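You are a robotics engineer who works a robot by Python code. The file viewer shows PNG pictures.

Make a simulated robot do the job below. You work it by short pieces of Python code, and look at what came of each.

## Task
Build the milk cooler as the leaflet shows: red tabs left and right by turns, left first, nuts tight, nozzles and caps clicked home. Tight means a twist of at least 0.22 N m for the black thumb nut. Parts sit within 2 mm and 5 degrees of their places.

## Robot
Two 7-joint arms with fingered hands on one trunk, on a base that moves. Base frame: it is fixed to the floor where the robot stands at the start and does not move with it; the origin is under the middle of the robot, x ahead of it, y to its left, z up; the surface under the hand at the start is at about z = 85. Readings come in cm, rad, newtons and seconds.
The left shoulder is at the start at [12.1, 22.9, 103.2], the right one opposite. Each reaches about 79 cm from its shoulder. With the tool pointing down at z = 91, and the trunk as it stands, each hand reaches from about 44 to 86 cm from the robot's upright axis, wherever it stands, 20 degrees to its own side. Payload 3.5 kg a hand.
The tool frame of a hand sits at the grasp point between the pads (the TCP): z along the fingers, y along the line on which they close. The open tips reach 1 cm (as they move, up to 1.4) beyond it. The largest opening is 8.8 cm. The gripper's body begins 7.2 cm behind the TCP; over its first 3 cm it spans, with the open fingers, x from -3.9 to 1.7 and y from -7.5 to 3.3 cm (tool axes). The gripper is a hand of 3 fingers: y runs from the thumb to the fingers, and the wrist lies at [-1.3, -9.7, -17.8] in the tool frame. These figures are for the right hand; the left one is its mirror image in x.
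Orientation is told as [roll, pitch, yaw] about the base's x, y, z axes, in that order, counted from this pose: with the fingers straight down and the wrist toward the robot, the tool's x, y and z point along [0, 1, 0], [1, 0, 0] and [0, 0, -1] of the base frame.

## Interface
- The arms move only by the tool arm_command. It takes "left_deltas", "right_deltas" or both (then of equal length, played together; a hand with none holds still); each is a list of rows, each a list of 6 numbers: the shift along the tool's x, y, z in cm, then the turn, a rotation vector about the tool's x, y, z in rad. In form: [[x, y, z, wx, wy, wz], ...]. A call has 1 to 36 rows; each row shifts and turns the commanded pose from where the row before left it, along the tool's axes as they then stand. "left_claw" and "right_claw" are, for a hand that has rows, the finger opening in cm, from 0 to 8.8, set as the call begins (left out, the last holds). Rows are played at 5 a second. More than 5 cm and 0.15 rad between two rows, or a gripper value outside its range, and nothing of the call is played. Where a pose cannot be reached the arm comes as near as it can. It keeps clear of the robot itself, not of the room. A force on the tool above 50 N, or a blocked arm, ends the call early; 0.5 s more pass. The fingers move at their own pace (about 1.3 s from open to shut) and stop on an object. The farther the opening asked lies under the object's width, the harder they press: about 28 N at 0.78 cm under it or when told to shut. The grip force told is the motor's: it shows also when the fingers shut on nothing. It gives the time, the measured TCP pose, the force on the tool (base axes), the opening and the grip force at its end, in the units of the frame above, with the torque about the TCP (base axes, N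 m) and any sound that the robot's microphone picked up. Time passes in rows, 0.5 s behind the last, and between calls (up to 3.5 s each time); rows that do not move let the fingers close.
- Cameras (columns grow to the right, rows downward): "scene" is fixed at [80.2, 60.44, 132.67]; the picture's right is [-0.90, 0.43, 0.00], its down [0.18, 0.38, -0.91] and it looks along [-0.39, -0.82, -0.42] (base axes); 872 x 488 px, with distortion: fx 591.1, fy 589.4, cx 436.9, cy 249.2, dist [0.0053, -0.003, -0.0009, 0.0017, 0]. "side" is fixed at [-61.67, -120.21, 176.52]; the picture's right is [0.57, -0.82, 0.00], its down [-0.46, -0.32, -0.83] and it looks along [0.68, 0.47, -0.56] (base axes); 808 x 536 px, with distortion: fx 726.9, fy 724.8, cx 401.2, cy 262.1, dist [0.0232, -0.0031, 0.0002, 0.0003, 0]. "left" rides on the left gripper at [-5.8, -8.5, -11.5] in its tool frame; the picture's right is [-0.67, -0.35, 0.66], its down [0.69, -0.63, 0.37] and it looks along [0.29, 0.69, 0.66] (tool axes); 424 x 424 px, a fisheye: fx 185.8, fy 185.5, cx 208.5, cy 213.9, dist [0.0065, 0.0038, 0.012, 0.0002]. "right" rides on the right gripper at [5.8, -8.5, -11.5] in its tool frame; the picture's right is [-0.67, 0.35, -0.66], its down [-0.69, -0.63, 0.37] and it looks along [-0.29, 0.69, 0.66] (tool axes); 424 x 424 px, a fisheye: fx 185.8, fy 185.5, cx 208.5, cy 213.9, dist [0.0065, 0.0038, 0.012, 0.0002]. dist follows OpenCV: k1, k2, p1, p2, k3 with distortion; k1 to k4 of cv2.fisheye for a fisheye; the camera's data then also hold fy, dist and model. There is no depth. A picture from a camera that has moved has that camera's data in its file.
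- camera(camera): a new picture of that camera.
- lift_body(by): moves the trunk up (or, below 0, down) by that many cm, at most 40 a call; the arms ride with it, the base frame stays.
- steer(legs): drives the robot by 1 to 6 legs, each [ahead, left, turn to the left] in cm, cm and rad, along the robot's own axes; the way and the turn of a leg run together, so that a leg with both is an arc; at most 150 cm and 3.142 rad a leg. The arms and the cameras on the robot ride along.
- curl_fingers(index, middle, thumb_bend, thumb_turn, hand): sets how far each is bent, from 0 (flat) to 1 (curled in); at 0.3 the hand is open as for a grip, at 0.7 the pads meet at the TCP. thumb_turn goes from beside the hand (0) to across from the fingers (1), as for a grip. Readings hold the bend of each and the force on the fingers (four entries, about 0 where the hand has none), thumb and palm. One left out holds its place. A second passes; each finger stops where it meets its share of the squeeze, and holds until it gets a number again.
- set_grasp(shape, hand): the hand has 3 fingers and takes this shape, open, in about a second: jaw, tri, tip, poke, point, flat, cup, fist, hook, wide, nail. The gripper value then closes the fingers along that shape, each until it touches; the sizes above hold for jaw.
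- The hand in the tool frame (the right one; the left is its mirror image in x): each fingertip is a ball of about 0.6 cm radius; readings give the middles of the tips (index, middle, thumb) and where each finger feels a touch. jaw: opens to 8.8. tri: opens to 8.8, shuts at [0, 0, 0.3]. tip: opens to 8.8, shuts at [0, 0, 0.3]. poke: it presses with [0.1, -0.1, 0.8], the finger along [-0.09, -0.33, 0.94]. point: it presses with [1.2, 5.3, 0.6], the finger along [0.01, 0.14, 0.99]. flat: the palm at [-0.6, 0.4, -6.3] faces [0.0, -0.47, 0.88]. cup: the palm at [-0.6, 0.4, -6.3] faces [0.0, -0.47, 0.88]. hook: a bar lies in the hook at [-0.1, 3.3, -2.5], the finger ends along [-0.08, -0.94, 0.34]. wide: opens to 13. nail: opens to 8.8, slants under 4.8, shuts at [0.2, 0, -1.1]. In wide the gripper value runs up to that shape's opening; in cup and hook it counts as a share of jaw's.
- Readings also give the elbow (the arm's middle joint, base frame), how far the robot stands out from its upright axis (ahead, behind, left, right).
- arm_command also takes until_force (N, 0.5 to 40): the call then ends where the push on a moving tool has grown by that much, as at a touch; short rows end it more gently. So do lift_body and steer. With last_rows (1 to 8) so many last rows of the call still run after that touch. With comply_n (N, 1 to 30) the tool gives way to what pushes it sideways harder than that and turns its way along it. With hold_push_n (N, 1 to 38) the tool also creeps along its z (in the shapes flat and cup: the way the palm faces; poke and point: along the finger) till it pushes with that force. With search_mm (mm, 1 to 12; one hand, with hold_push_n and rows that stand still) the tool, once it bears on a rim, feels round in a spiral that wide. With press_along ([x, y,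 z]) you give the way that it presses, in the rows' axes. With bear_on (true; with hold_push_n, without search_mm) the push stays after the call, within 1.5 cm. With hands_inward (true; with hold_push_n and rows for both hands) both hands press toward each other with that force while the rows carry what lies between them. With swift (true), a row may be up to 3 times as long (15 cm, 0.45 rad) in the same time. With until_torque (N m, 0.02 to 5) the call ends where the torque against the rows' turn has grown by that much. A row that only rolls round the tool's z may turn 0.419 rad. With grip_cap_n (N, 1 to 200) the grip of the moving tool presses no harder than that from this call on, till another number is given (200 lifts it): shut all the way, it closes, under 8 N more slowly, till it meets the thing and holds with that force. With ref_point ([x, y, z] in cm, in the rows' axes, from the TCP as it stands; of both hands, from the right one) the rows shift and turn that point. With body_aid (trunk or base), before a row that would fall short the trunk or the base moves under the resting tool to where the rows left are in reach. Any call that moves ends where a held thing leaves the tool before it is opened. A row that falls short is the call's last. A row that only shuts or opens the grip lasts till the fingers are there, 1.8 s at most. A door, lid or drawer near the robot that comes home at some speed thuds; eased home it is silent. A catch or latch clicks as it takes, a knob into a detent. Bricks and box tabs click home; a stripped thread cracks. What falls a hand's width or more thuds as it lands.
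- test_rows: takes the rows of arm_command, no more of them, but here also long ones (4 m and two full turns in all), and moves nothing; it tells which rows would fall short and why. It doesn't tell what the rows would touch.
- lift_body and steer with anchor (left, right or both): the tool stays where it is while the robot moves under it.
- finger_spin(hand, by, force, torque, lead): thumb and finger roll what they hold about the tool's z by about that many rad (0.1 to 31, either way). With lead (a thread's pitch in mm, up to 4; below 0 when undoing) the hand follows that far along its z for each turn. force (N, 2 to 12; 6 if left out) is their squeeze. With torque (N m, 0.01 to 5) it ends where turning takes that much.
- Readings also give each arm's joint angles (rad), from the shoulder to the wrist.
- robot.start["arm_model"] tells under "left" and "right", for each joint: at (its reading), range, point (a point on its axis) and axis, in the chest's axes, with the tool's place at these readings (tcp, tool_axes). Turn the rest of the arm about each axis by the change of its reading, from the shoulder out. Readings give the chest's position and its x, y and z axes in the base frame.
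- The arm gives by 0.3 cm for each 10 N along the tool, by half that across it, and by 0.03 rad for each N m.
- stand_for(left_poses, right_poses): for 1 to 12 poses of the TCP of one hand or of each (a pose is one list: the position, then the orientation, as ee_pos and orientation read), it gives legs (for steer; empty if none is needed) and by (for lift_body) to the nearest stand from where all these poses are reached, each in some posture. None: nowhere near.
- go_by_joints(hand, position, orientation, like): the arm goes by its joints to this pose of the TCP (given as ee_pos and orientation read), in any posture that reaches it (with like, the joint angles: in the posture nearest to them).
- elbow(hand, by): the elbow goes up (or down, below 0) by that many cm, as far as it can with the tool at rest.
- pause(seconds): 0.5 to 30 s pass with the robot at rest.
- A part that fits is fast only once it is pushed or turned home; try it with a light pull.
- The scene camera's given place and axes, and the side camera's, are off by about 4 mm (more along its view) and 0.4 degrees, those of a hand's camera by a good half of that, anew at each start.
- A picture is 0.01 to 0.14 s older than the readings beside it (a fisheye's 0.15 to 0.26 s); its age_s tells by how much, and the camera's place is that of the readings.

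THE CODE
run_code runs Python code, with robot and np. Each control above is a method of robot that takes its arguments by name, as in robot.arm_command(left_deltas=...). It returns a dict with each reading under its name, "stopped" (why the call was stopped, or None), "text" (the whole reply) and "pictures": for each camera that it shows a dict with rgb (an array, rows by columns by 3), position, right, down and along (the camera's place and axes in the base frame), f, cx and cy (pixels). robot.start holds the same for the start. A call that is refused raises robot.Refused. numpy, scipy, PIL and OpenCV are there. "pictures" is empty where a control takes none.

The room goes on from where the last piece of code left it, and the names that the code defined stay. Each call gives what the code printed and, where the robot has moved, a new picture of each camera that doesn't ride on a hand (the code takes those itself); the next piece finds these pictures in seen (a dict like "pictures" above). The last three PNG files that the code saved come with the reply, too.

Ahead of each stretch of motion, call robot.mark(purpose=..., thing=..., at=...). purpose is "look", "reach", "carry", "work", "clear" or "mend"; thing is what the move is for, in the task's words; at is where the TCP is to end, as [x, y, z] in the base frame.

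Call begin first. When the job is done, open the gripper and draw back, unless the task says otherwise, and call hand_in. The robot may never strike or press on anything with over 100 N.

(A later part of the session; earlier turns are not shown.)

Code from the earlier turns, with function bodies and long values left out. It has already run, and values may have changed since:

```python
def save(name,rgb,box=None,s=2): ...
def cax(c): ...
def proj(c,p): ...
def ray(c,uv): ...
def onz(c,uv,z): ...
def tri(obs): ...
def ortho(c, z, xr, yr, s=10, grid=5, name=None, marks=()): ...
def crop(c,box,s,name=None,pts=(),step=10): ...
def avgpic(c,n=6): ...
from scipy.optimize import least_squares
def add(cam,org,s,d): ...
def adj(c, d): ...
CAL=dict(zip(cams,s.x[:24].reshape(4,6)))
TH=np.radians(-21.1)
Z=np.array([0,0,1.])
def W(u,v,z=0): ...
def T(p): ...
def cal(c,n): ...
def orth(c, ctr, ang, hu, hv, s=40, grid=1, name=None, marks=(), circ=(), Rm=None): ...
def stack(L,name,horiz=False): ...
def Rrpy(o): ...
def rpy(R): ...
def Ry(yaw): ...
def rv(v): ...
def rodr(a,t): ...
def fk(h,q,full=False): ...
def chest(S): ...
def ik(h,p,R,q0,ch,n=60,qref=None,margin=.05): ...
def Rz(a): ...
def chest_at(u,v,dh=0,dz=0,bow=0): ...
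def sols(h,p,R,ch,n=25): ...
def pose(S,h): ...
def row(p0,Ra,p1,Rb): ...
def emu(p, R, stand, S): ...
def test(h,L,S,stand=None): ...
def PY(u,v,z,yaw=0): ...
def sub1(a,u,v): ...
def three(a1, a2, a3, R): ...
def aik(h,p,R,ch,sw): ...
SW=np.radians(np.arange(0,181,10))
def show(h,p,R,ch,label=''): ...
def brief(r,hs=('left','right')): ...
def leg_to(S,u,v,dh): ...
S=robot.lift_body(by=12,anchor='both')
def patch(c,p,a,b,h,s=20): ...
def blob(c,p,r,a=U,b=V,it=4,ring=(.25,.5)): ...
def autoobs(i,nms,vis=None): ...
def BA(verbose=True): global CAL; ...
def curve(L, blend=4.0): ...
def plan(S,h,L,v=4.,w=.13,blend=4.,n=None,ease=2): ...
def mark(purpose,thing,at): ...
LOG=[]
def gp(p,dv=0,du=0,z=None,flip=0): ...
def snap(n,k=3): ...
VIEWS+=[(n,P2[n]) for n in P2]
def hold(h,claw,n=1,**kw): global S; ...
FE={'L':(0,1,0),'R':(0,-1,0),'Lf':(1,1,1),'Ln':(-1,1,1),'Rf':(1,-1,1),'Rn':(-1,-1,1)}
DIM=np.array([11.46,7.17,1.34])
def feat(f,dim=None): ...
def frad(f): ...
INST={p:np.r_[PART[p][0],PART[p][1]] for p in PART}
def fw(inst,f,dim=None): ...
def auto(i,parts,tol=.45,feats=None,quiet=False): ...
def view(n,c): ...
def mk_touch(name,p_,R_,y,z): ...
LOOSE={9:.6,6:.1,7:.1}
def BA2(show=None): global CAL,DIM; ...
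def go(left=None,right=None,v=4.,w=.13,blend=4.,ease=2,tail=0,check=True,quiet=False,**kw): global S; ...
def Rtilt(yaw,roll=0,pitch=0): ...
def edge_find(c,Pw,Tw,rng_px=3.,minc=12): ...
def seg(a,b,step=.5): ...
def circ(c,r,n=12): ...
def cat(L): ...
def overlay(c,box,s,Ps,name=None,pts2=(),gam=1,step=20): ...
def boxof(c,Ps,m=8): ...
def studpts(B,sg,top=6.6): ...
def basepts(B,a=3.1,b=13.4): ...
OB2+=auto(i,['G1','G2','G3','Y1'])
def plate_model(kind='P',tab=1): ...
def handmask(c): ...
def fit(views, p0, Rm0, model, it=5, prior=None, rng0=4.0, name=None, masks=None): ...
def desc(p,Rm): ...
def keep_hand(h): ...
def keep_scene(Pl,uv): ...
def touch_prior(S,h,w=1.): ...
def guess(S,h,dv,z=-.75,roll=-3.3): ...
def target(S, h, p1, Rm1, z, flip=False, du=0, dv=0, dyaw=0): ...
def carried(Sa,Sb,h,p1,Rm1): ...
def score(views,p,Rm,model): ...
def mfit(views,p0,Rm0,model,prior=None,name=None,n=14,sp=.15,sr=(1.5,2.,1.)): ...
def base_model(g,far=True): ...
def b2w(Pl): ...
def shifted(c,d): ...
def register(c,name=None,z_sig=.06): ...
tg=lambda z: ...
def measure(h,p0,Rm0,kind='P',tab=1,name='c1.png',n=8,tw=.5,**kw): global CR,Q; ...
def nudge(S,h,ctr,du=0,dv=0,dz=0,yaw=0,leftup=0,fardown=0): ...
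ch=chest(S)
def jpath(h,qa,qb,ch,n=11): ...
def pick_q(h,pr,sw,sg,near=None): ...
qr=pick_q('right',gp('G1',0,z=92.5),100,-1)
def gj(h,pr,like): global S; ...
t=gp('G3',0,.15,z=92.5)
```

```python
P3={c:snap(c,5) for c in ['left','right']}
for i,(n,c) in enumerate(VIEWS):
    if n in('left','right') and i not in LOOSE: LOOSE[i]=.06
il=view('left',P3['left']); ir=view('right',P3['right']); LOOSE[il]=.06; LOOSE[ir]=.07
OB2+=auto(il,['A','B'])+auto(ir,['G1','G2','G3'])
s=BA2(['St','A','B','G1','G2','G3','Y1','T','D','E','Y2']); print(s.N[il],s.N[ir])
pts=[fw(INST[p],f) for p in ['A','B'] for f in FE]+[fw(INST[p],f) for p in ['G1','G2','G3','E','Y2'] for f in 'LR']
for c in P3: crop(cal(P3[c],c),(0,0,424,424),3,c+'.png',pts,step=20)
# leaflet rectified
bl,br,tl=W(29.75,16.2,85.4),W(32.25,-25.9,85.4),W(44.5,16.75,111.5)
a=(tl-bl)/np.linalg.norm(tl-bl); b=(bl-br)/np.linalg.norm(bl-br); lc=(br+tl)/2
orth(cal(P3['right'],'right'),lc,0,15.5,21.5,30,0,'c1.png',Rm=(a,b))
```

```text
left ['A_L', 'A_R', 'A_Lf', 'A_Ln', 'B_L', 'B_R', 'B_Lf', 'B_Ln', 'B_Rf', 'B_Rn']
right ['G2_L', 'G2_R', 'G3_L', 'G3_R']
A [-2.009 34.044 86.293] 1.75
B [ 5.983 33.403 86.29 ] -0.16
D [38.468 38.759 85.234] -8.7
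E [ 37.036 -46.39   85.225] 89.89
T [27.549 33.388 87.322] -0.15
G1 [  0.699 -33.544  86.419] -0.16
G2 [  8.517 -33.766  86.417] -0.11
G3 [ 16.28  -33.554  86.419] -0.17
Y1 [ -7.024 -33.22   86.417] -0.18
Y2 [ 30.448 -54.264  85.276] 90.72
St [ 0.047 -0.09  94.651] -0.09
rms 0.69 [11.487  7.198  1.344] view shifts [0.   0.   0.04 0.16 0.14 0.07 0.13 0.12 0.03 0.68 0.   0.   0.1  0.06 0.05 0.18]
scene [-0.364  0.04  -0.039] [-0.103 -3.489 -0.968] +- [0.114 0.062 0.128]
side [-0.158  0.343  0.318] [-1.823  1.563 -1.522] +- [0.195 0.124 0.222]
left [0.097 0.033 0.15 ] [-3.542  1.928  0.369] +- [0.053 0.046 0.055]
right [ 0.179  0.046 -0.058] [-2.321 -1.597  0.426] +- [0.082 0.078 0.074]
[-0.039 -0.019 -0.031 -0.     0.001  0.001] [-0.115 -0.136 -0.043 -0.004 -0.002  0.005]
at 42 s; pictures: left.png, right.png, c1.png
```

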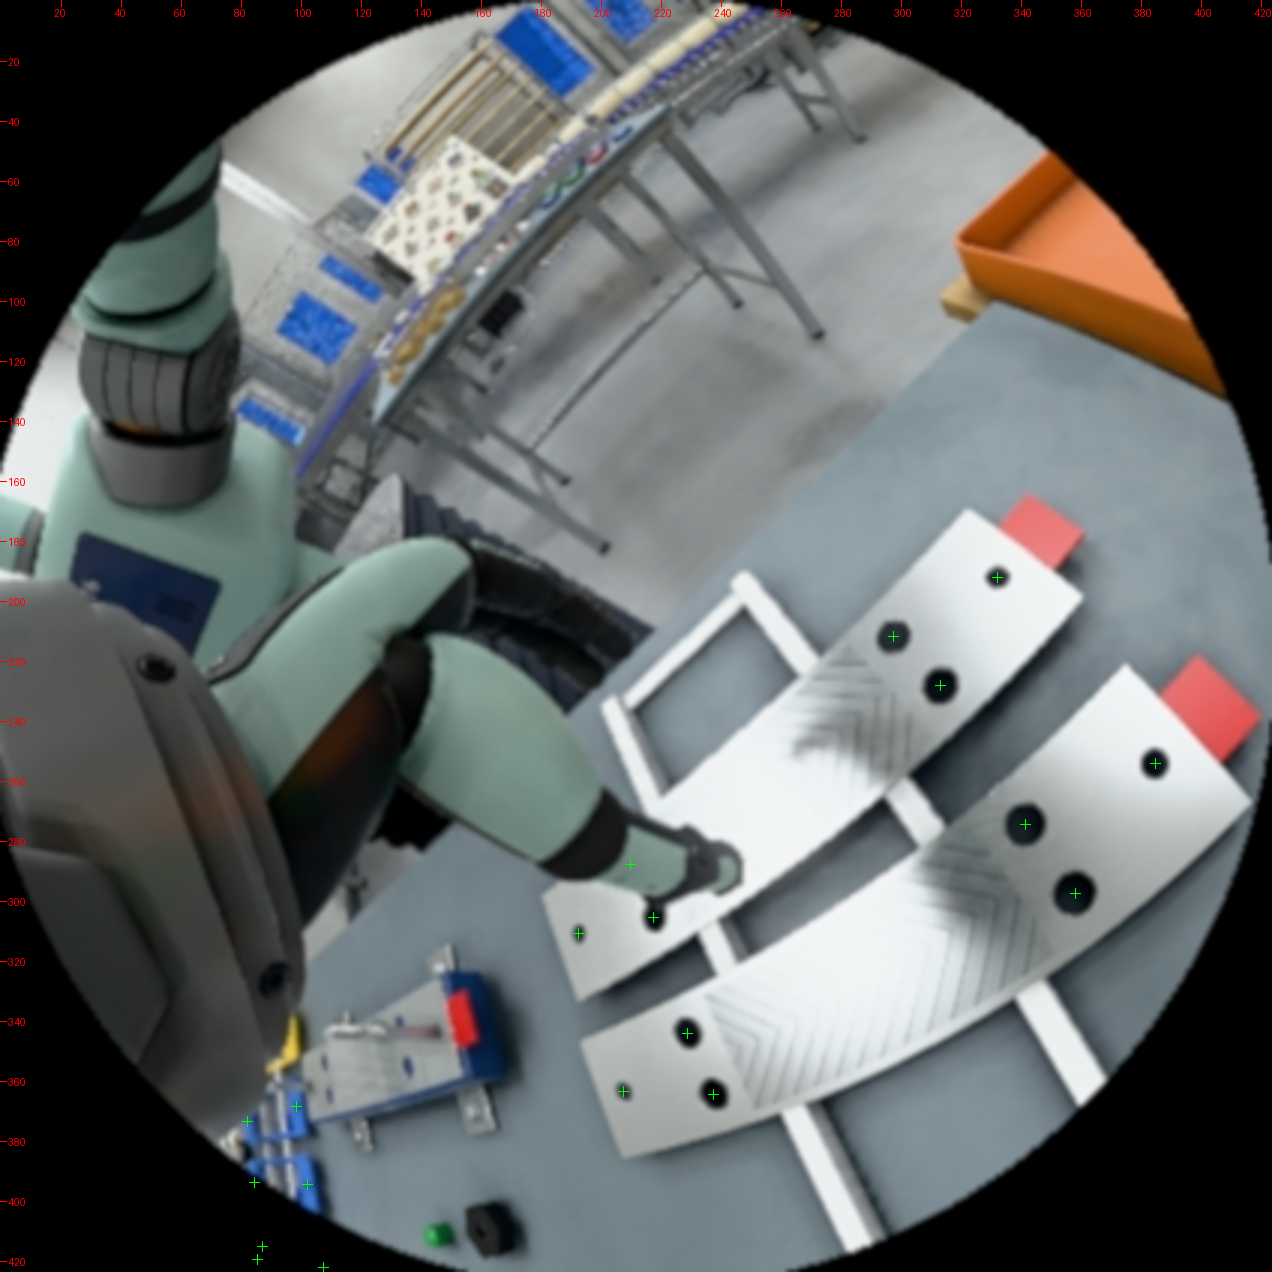

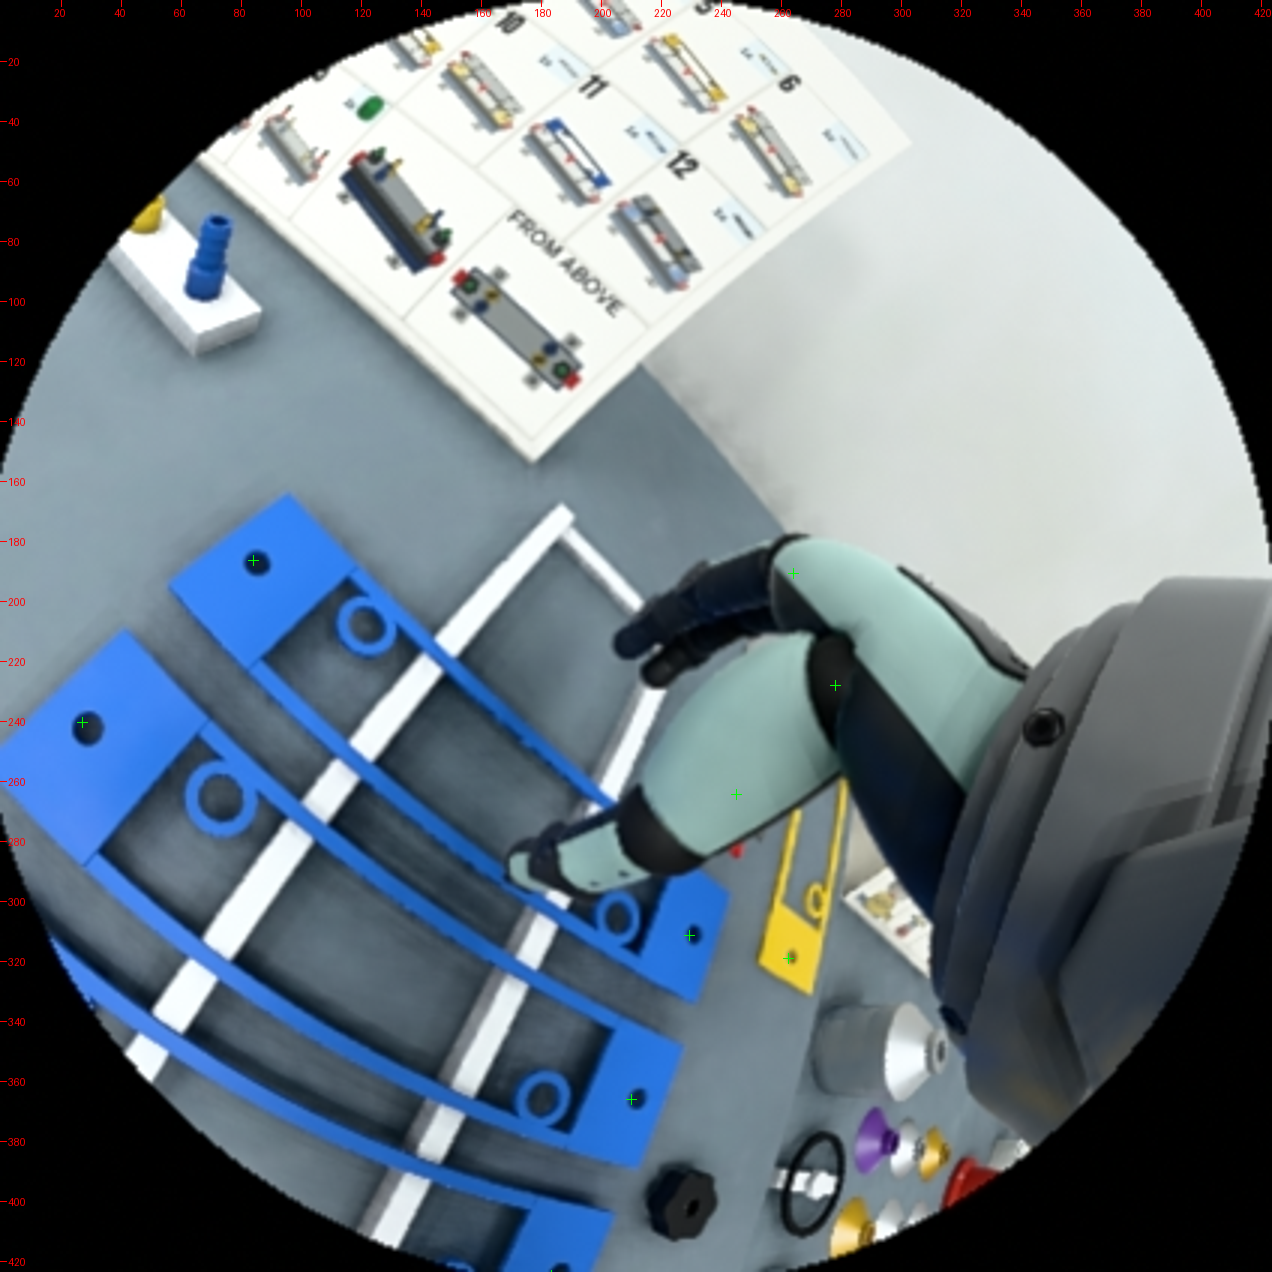

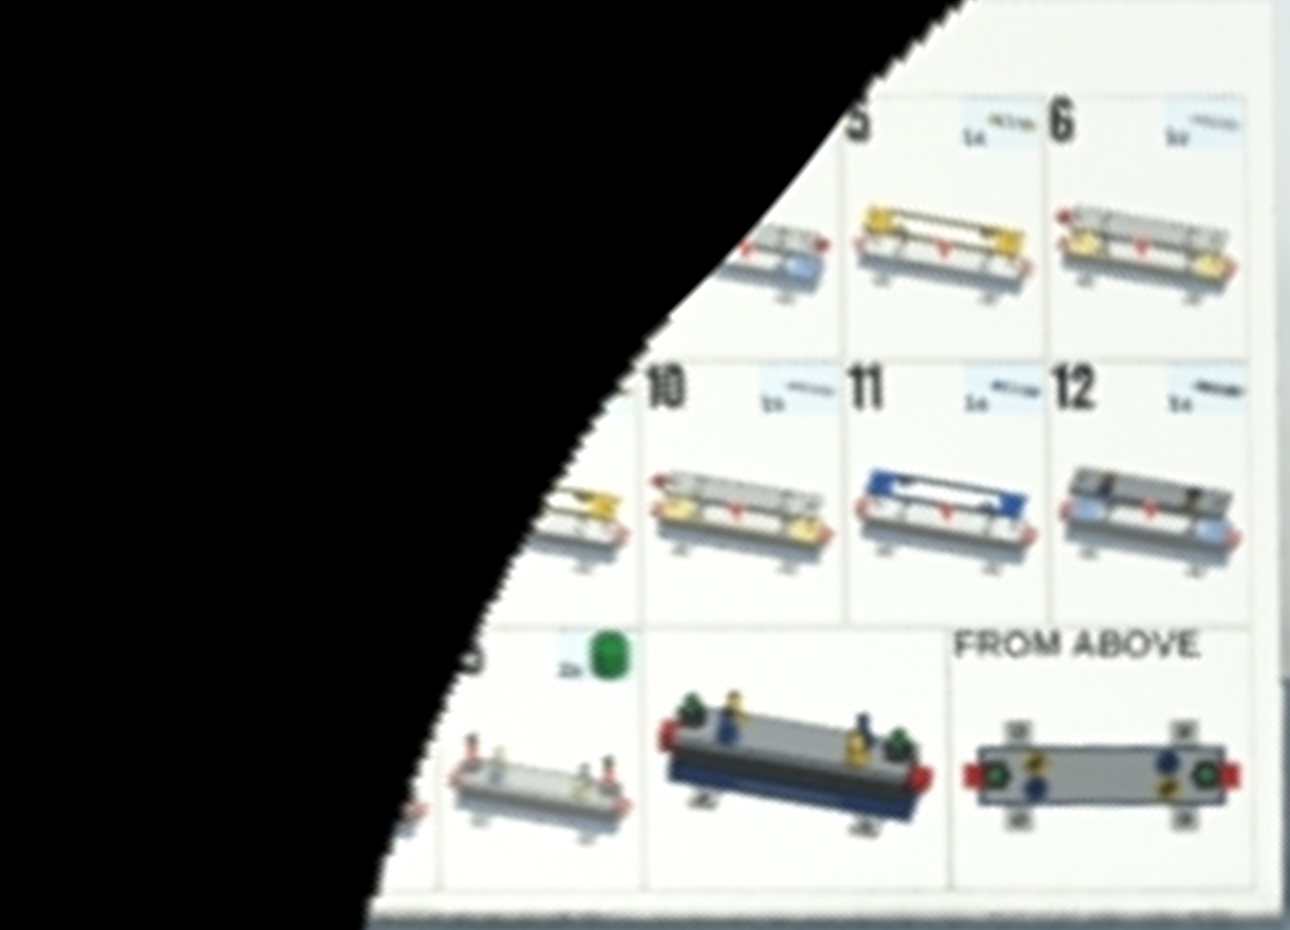

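```python
def corr(c_cal,c_true):
    A=cax(c_true).T@cax(c_cal); a=c_cal['position']; b=c_true['position']
    return lambda pr:(a+A.T@(pr[0]-b),A.T@pr[1])   # true-frame pose -> reading-frame pose
f=corr(cal(P3['right'],'right'),adj(P3['right'],CAL['right']+s.N[ir]))
t=f(gp('G3',-.2,.2,z=86.08)); print(T(t[0])); mark('reach','first blue gasket',t[0])
go(right=[f(gp('G3',-.2,.2,z=89)),t],v=2.,blend=1,ease=1,until_force=4,right_claw=7.0)
hold('right',3.0,n=3,grip_cap_n=22)
c=snap('right',1); crop(c,(0,100,300,400),4,'c1.png',step=20)
```

```text
[ 16.547 -33.958  86.123]
rows 5
t 45.2 stopped None
right T [ 16.66 -33.97  86.29] rp [-0.005  0.001] yaw 0.07 F [-0.1, 0.3, -0.1] M [-0.01, -0.01, -0.01] gap 6.95 gf 0.0 ff [0.0, 0.0, 0.0, 0.1, 0.0, 0.0]
    q [1.166, 1.241, -1.241, 1.557, 1.264, -0.909, 1.072] elb [-18. -47. 112.] tips [[0.49, 4.18, 0.3], [-0.9, 4.08, 0.31], [-0.03, -4.19, 0.29]]
{"right joints allow a turn about the tool's z of": [2.094, -1.571]}
t 46.9 stopped stopped in row 3 (right hand): the held thing left the tool; the commanded pose is now the measured one
right T [ 16.65 -33.98  86.31] rp [-0.005  0.001] yaw 0.07 F [-0.6, -0.3, -0.1] M [0.01, -0.01, -0.01] gap 2.95 gf 0.0 ff [0.0, 0.0, 0.0, 0.0, 0.0, 0.0]
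    q [1.166, 1.241, -1.241, 1.557, 1.264, -0.909, 1.073] elb [-18. -47. 112.] tips [[0.5, 2.23, 0.32], [-0.94, 2.13, 0.32], [-0.03, -2.36, 0.2]]
{'left_mean force': [-0.26, 0.13, -0.04], 'right_mean force': [-0.2, 0.1, 0.0], "right joints allow a turn about the tool's z of": [1.745, -1.571], 'stopped in row 3 (right hand)': 'the held thing left the tool; the commanded pose is now the measured one'}
at 47 s; pictures: scene, side, c1.png
```

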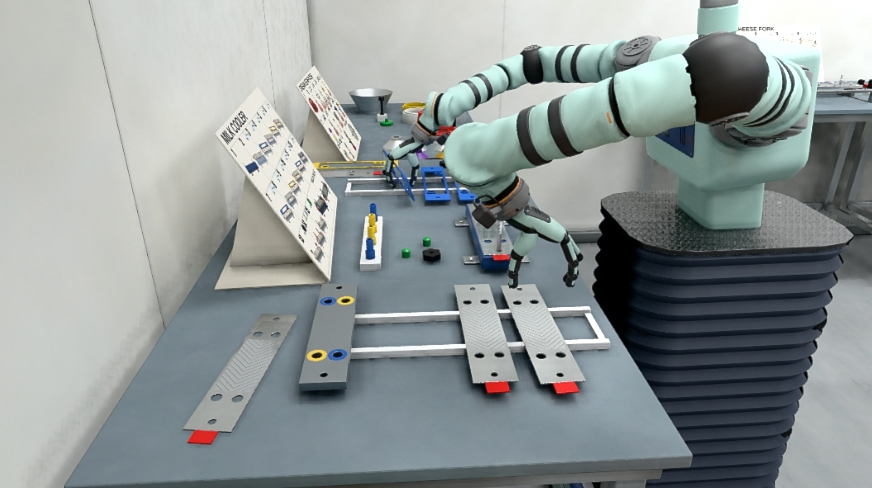

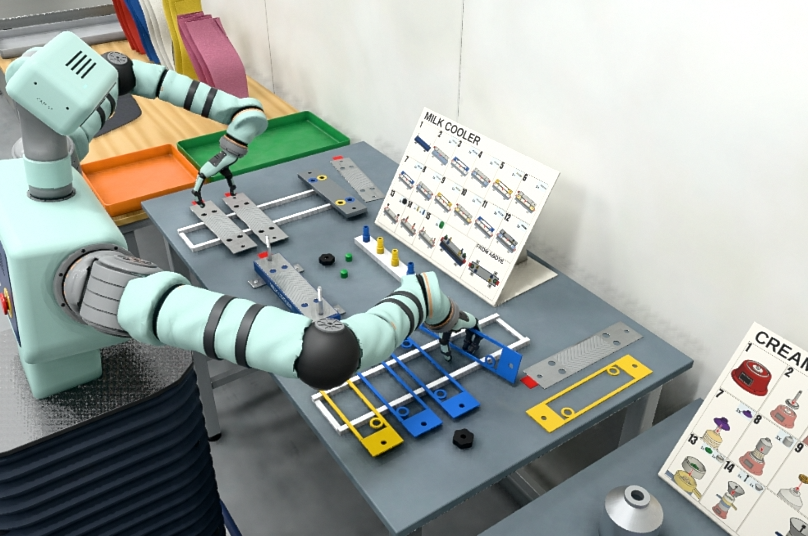

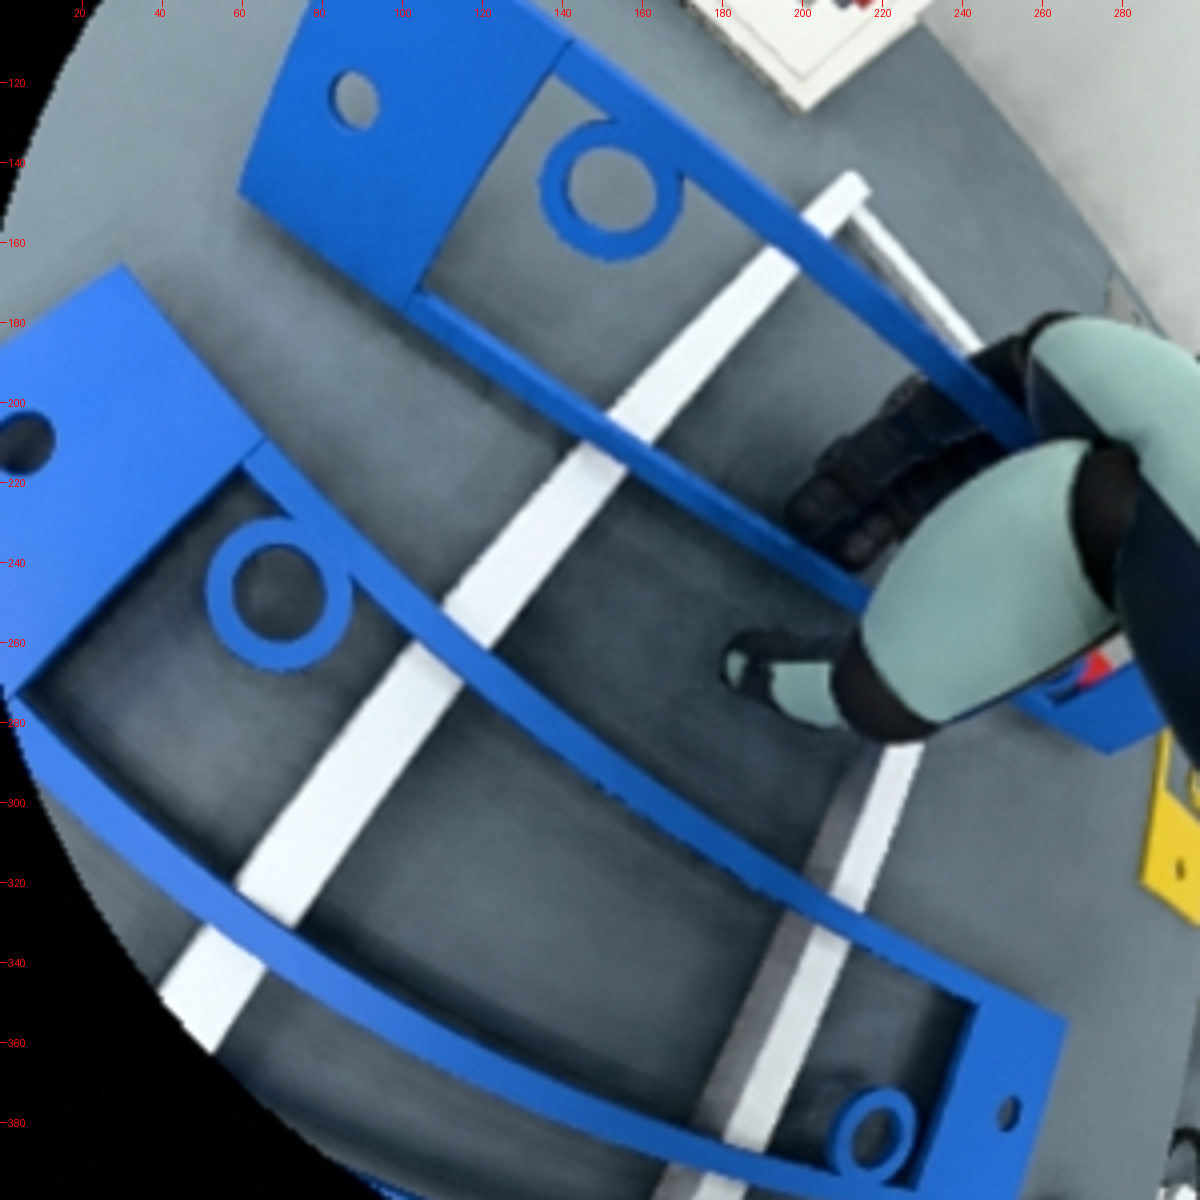

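```python
S=robot.pause(seconds=0.5); brief(S,['right'])
c=snap('right',2); crop(c,(0,60,320,400),3.5,'c1.png',step=20)
stack([crop(snap('scene',1),(365,130,455,215),9),crop(snap('side',1),(410,290,540,400),6)],'c2.png',True)
```

```text
t 47.4 stopped None
right T [ 16.65 -33.98  86.31] rp [-0.005  0.001] yaw 0.07 F [0.0, 0.0, -0.4] M [-0.01, 0.02, 0.0] gap 3.0 gf 0.1 ff [0.1, 0.0, 0.1, 0.0, 0.0, 0.1]
    q [1.166, 1.241, -1.241, 1.557, 1.264, -0.909, 1.073] elb [-18. -47. 112.] tips [[0.48, 2.07, 0.39], [-0.94, 2.13, 0.32], [-0.01, -2.18, 0.17]]
{'left_mean force': [-0.12, -0.19, -0.09], 'right_mean force': [-0.14, -0.08, 0.21]}
at 47 s; pictures: scene, side, c1.png, c2.png
```

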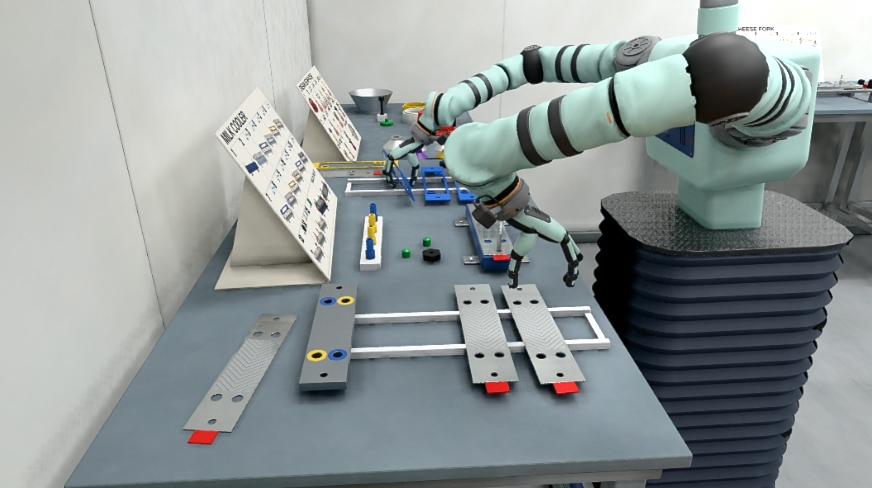

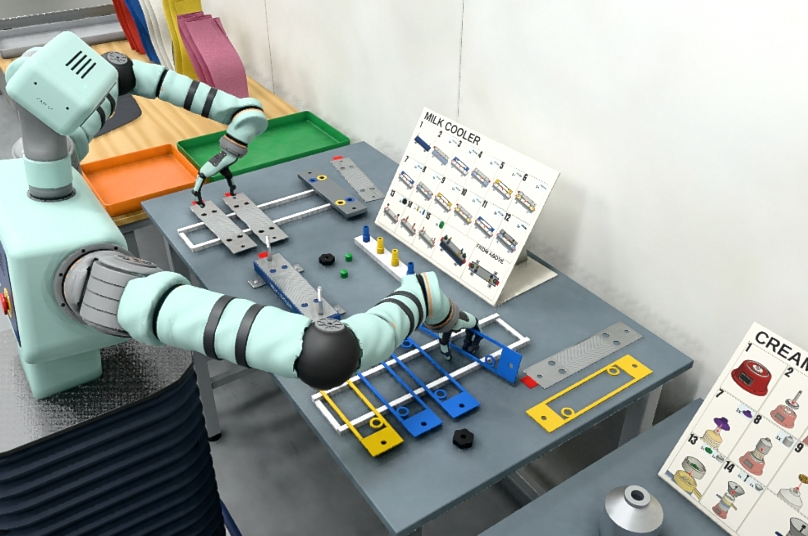

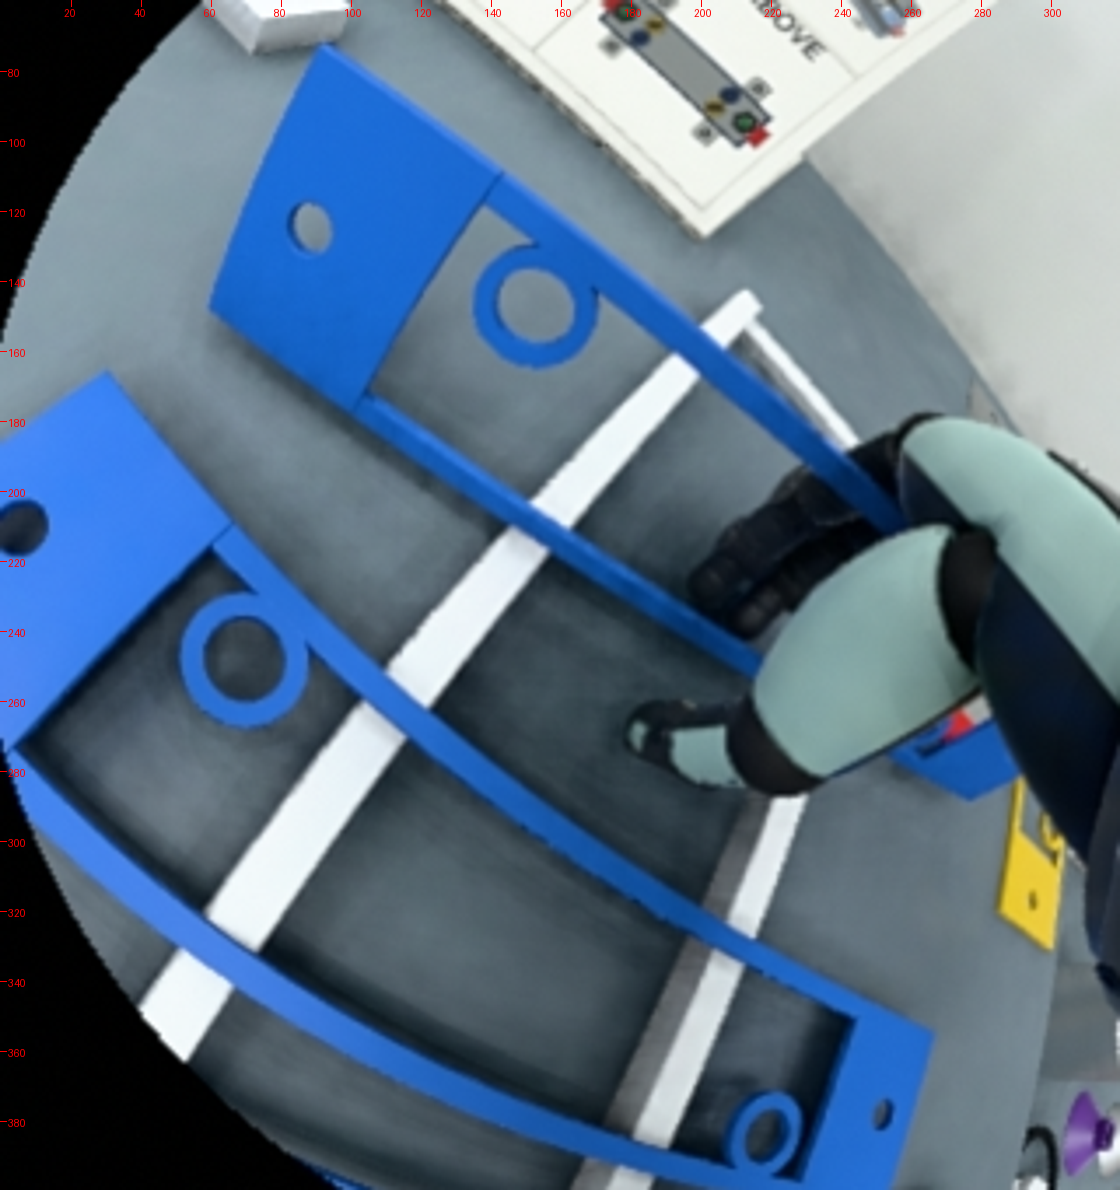

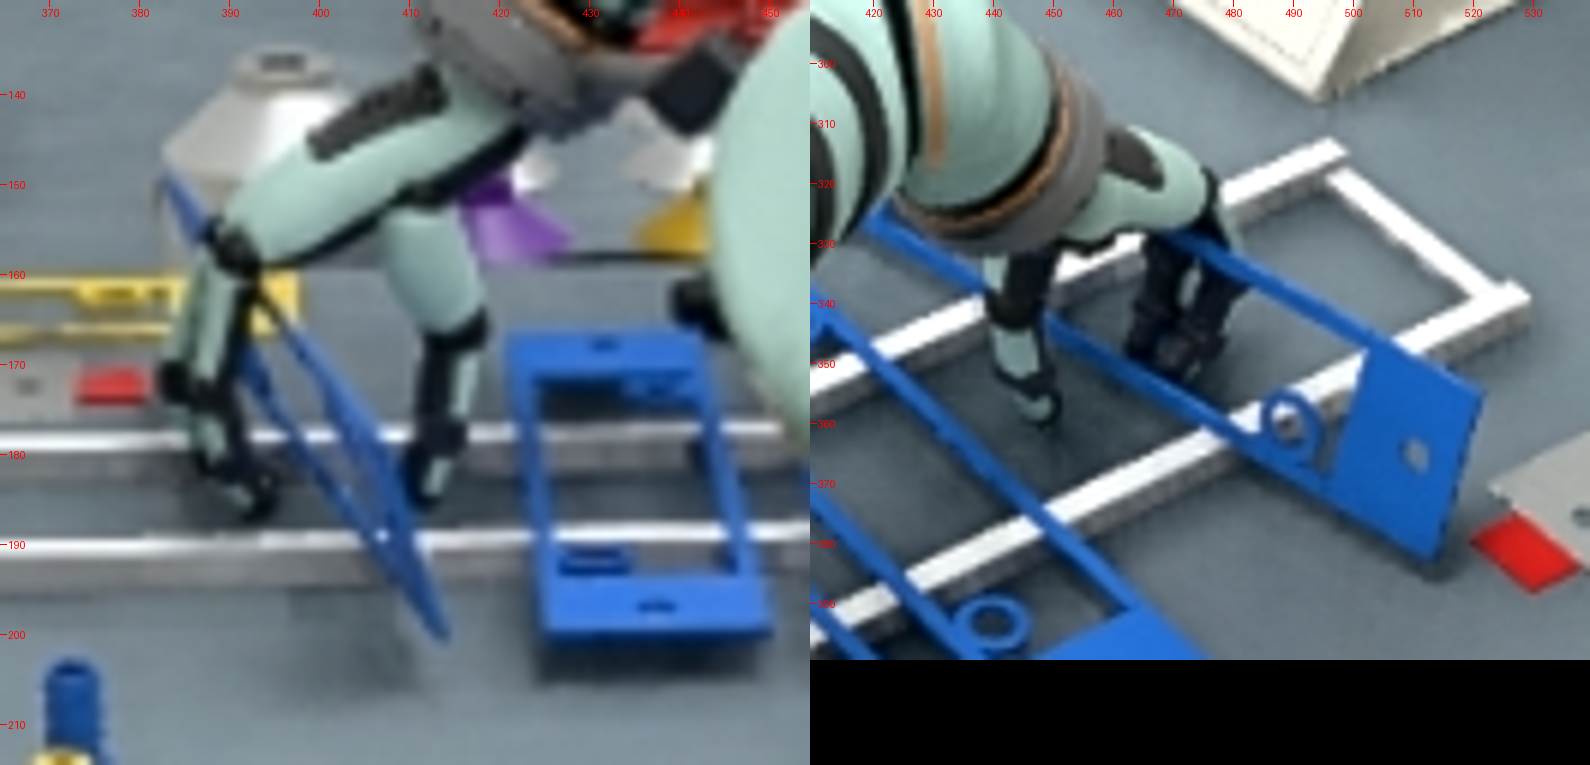

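```python
cR=cal(c,'right'); cS=cal(snap('side',1),'side'); cC=cal(snap('scene',1),'scene')
px=lambda o,s_,x,y: np.array(o)+np.array([x,y])/s_-.5
ob=[(cR,(0,DIM[0],0),px((0,60),3.5,310,228)),(cR,(2.9,13.1,0),px((0,60),3.5,324,44)),(cR,(-2.9,13.1,0),px((0,60),3.5,209,309)),(cR,(-2.9,-13.1,0),px((0,60),3.5,970,799)),
(cS,(0,-DIM[0],0),px((410,290),6,606,456)),(cS,(-2.9,-13.1,0),px((410,290),6,626,560)),(cS,(2.9,-13.1,0),px((410,290),6,673,394)),(cC,(-2.9,13.1,0),px((365,130),9,444,640)),(cC,(2.9,-13.1,0),px((365,130),9,168,175))]
def pnp(ob,p0,Rm0):
    r=least_squares(lambda x:np.concatenate([proj(c_,p0+x[:3]+Rm0@rv(x[3:])@np.array(q,float))-uv for c_,q,uv in ob]),np.zeros(6),loss='soft_l1')
    print('pnp',np.abs(r.fun).max().round(1)); return p0+r.x[:3],Rm0@rv(r.x[3:])
pg,Rg=pnp(ob,W(18,-33.5,89),Rz(TH)@rv([0,-1,0])); desc(pg,Rg); print(T(pg-2.9*Rg[:,0]))
```

```text
pnp 1.7
centre [ 17.762 -33.128  88.968] holes [ 15.382 -21.89   88.915] [ 20.143 -44.365  89.021] yaw 11.96  left-up -0.27  far-down -73.18
[ 16.944 -33.314  86.192]
at 47 s; pictures: none, as the robot has not moved
```

```python
t=PY(19.75,-32.95,86.15,12); mark('mend','first blue gasket',t[0])
go(right=[t],v=.7,w=.05,ease=1,tail=2,right_claw=7.6)
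c=snap('right',2); crop(c,(0,100,300,400),4,'c1.png',step=20)
```

```text
rows 6
t 49.0 stopped None
right T [ 19.76 -32.92  86.09] rp [ 0.002 -0.003] yaw 11.93 F [0.6, -0.4, -0.5] M [0.0, -0.03, -0.03] gap 7.63 gf 0.0 ff [0.0, 0.0, 0.0, 0.0, 0.0, 0.0]
    q [1.19, 1.145, -1.223, 1.347, 1.499, -0.801, 0.586] elb [-16. -46. 112.] tips [[0.52, 4.39, 0.43], [-0.96, 4.44, 0.41], [0.02, -4.53, 0.18]]
{'left_mean force': [-0.02, 0.16, -0.63], 'right_mean force': [0.51, -0.44, 0.01], "right joints allow a turn about the tool's z of": [2.094, -1.047]}
at 49 s; pictures: scene, side, c1.png
```

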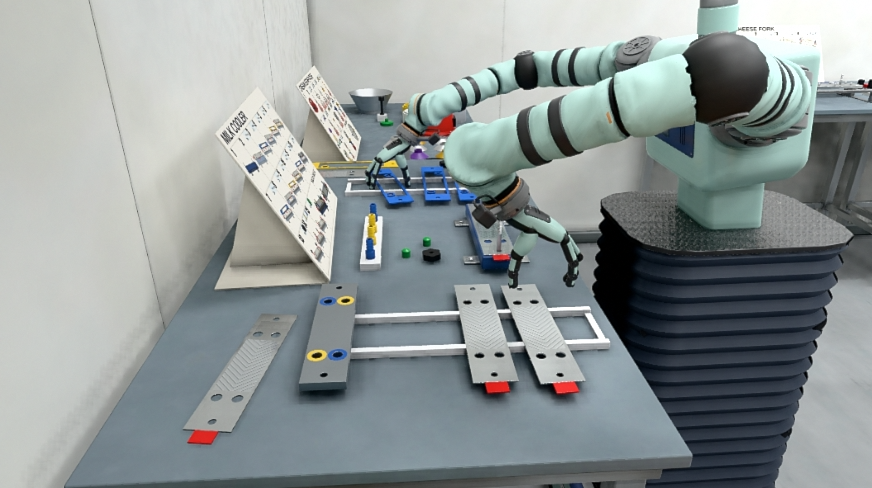

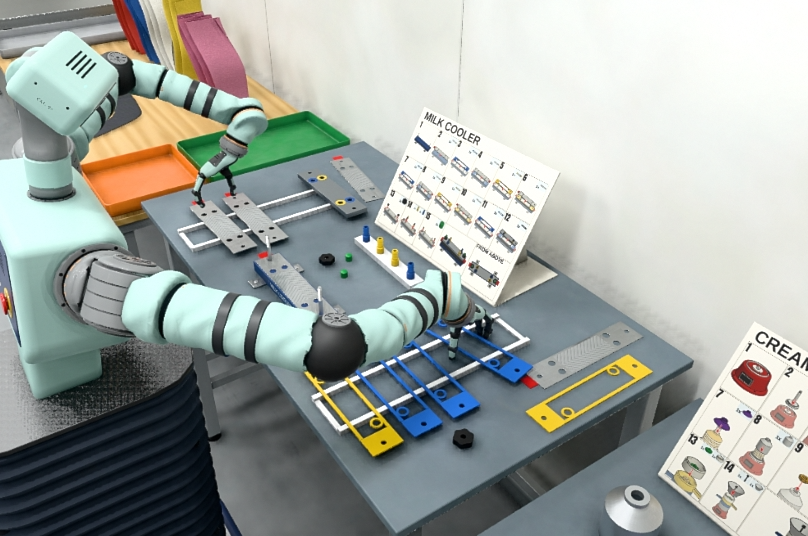

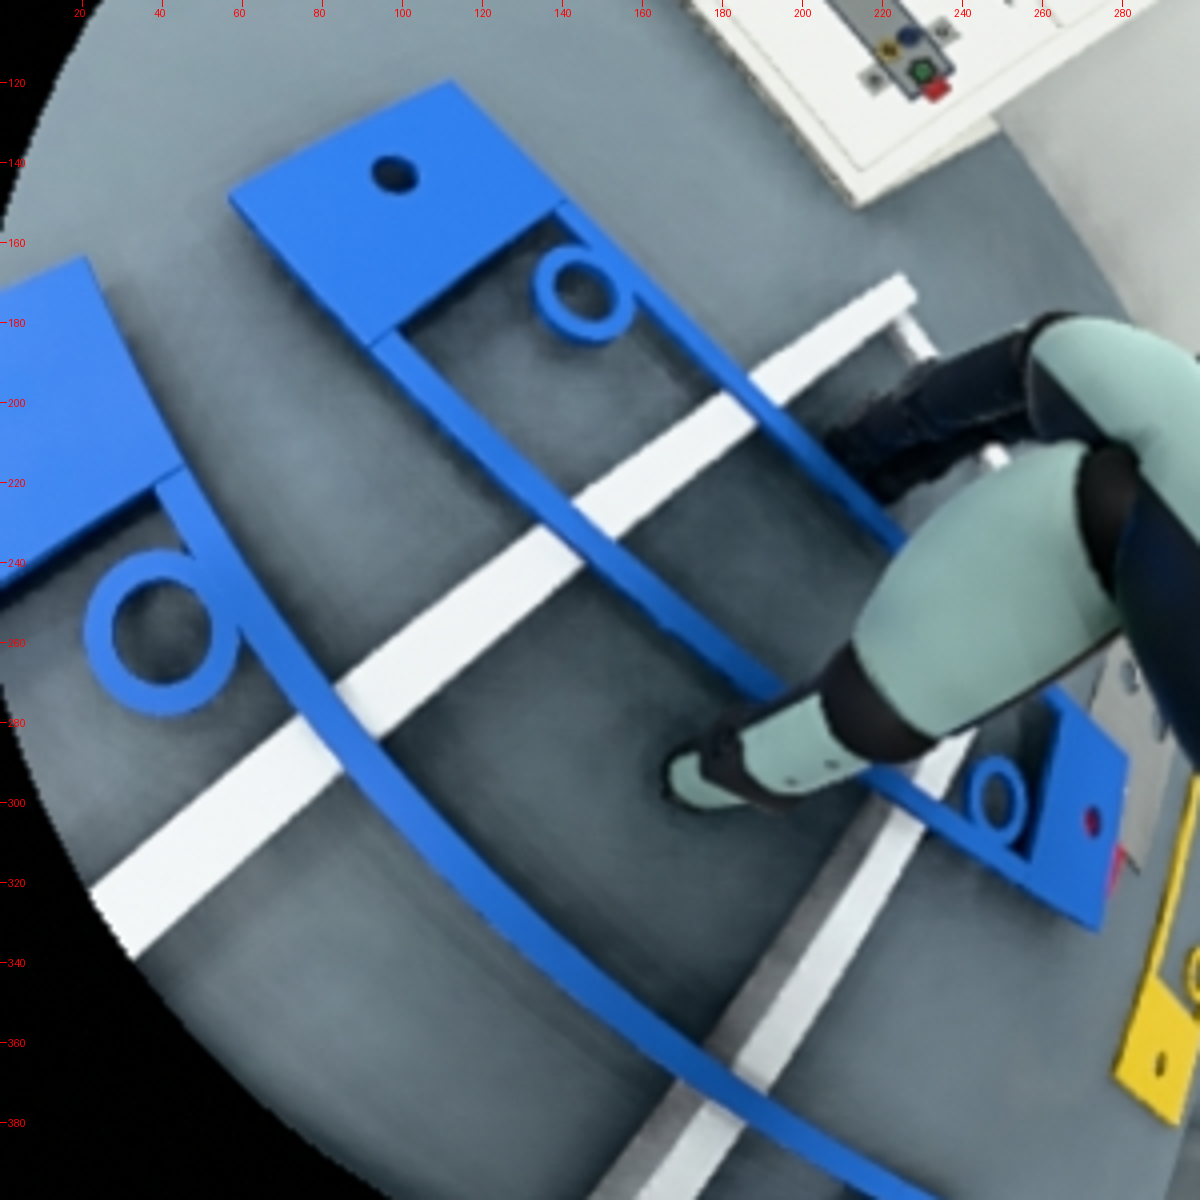

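```python
def intool(S,h,p1,Rm1):
    p,R=pose(S,h); Mx=R.T@Rm1; print('in tool: centre',R.T@(p1-p),'long axis',Mx[:,1],'across',Mx[:,0])
def flat_prior(z): return lambda c,Rm:np.array([(c[2]-z)/.08,Rm[2,0]/.004,Rm[2,1]/.002])
pg,Rg=mfit([(cal(c,'right'),1,keep_hand('right'))],W(19.8,-32.8,86.42),Rz(TH+np.radians(12)),plate_model('G'),flat_prior(86.42),'c1.png',n=8,sp=.3); intool(S,'right',pg,Rg)
yw=np.degrees(np.arctan2(Rg[1,0],Rg[0,0])-TH); q=pg-.2*Rg[:,1]-.1*Rg[:,0]; q[2]=86.08
mark('mend','first blue gasket',q)
go(right=[(q,Rtilt(yw,-3))],v=.5,w=.04,ease=0,right_claw=6.4,grip_cap_n=5)
hold('right',4.5,n=1,grip_cap_n=5)
```

```text
scores [114, 114, 114, 114, 96, 71, 60, 32]
centre [ 19.797 -32.549  86.293] holes [ 17.396 -21.317  86.137] [ 22.198 -43.781  86.449] yaw 12.06  left-up -0.78  far-down -2.00
fit 0.28 [157]
in tool: centre [ 0.36   0.117 -0.202] long axis [ 1.    -0.002  0.016] across [ 0.003  0.999 -0.032]
rows 2
t 50.4 stopped None
right T [ 19.67 -32.76  86.31] rp [-0.005 -0.045] yaw 12.05 F [-0.5, -1.0, 1.4] M [-0.03, 0.04, 0.01] gap 6.65 gf 0.1 ff [0.0, 0.0, 0.1, 0.0, 1.1, 0.1]
    q [1.169, 1.161, -1.216, 1.389, 1.415, -0.752, 0.635] elb [-16. -46. 111.] tips [[0.54, 3.83, 0.41], [-0.94, 3.81, 0.28], [-0.01, -3.89, 0.31]]
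{'right_touch': [None, None, [0.31, -4.33, 0.92]], "right joints allow a turn about the tool's z of": [2.094, -1.047]}
t 51.6 stopped None
right T [ 19.68 -32.85  86.21] rp [-0.005 -0.046] yaw 11.88 F [-0.9, 0.2, 1.1] M [0.01, 0.09, -0.01] gap 5.26 gf 5.1 ff [2.4, 0.2, 0.1, 0.0, 5.0, 0.0]
    q [1.169, 1.162, -1.216, 1.393, 1.415, -0.754, 0.637] elb [-17. -46. 111.] tips [[0.45, 3.08, 0.4], [-0.95, 3.07, 0.32], [0.03, -3.35, 0.24]]
{'left_mean force': [0.08, 0.03, 0.02], 'right_mean force': [-0.12, 0.23, 1.47], 'right_touch': [[0.63, 2.84, -0.41], None, [0.12, -3.21, 0.27]], "right joints allow a turn about the tool's z of": [2.094, -1.047]}
at 52 s; pictures: scene, side, c1.png
```

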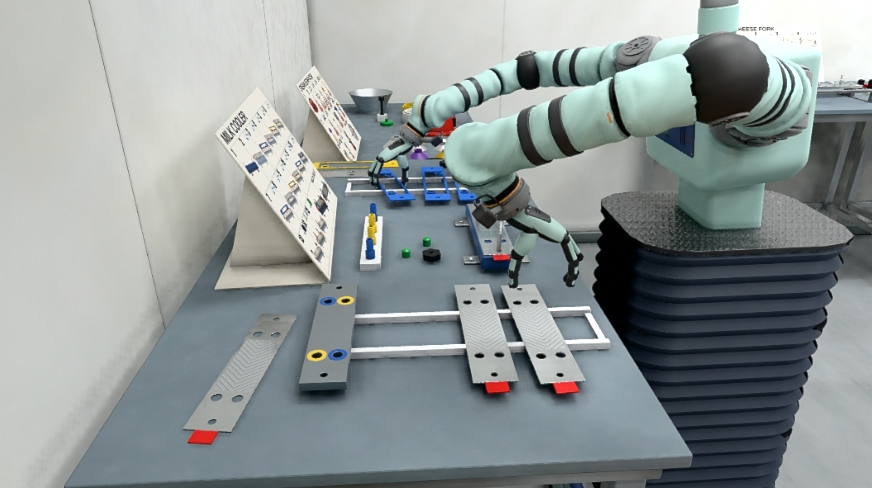

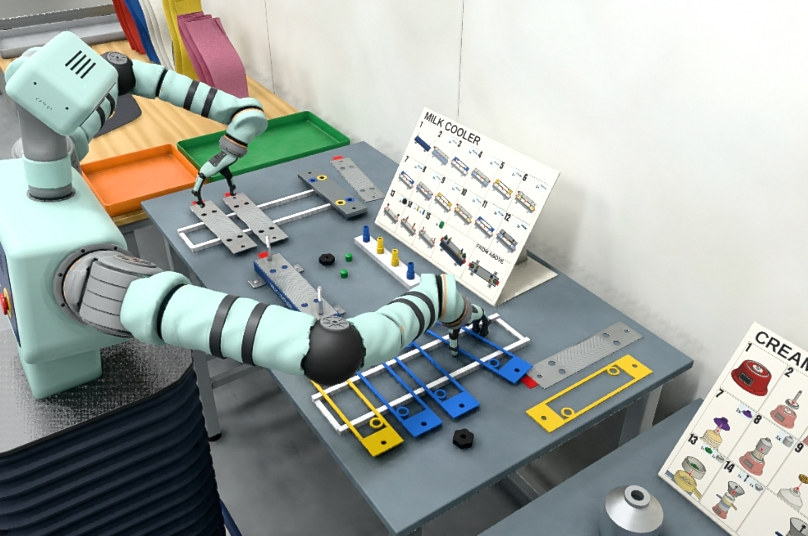

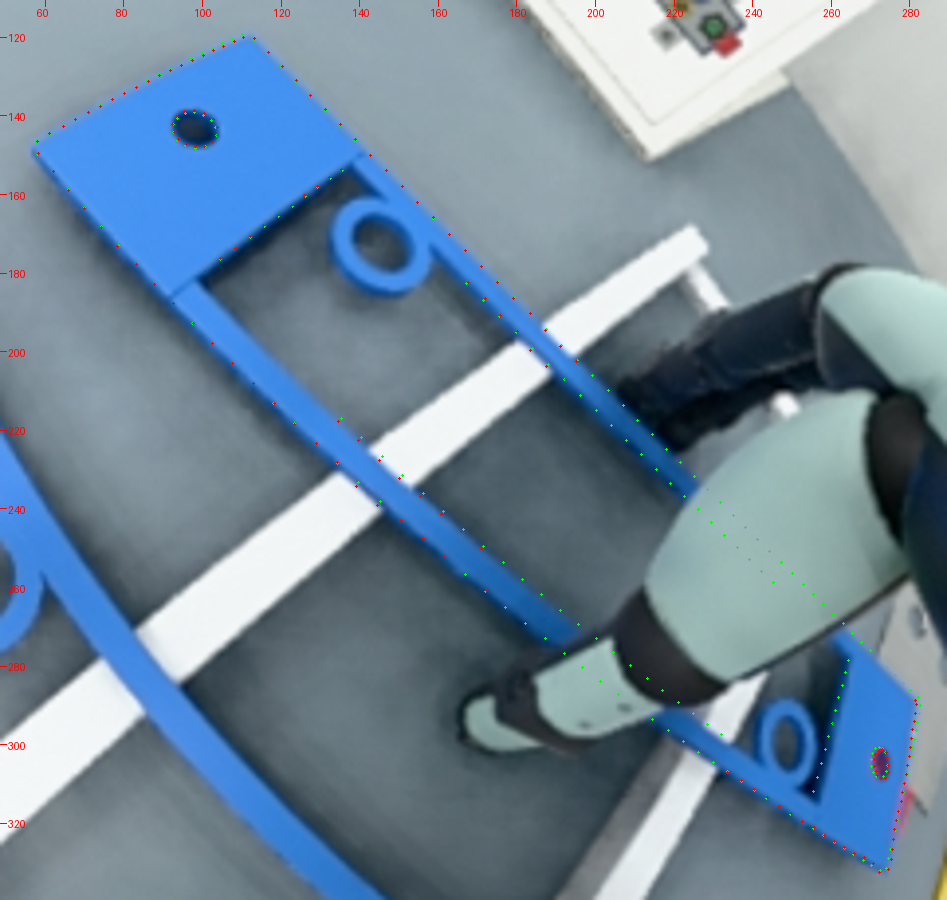

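```python
c_flat=c; S_flat=LOG[-3]
p,R=pose(S,'right'); mark('carry','first blue gasket',p+4*Z)
go(right=[(p+4*Z,R)],v=1.2,ease=2,tail=1)
c=snap('right',2); crop(c,(0,100,300,400),4,'c1.png',step=20)
stack([crop(snap('scene',1),(355,120,445,205),9),crop(snap('side',1),(410,280,540,390),6)],'c2.png',True)
```

```text
rows 6
t 53.5 stopped None
right T [ 19.84 -32.55  90.02] rp [-0.006 -0.048] yaw 12.05 F [0.5, 0.4, -0.6] M [-0.01, 0.01, -0.03] gap 4.61 gf 4.2 ff [3.4, 0.0, 0.0, 0.0, 3.4, 0.0]
    q [1.223, 1.211, -1.194, 1.442, 1.484, -0.836, 0.649] elb [-17. -47. 113.] tips [[0.5, 2.88, 0.34], [-0.9, 2.81, 0.28], [-0.08, -3.05, 0.2]]
{'right_touch': [[0.57, 2.94, -0.92], None, [-0.01, -2.71, -0.38]], "right joints allow a turn about the tool's z of": [2.269, -1.222]}
at 53 s; pictures: scene, side, c1.png, c2.png
```

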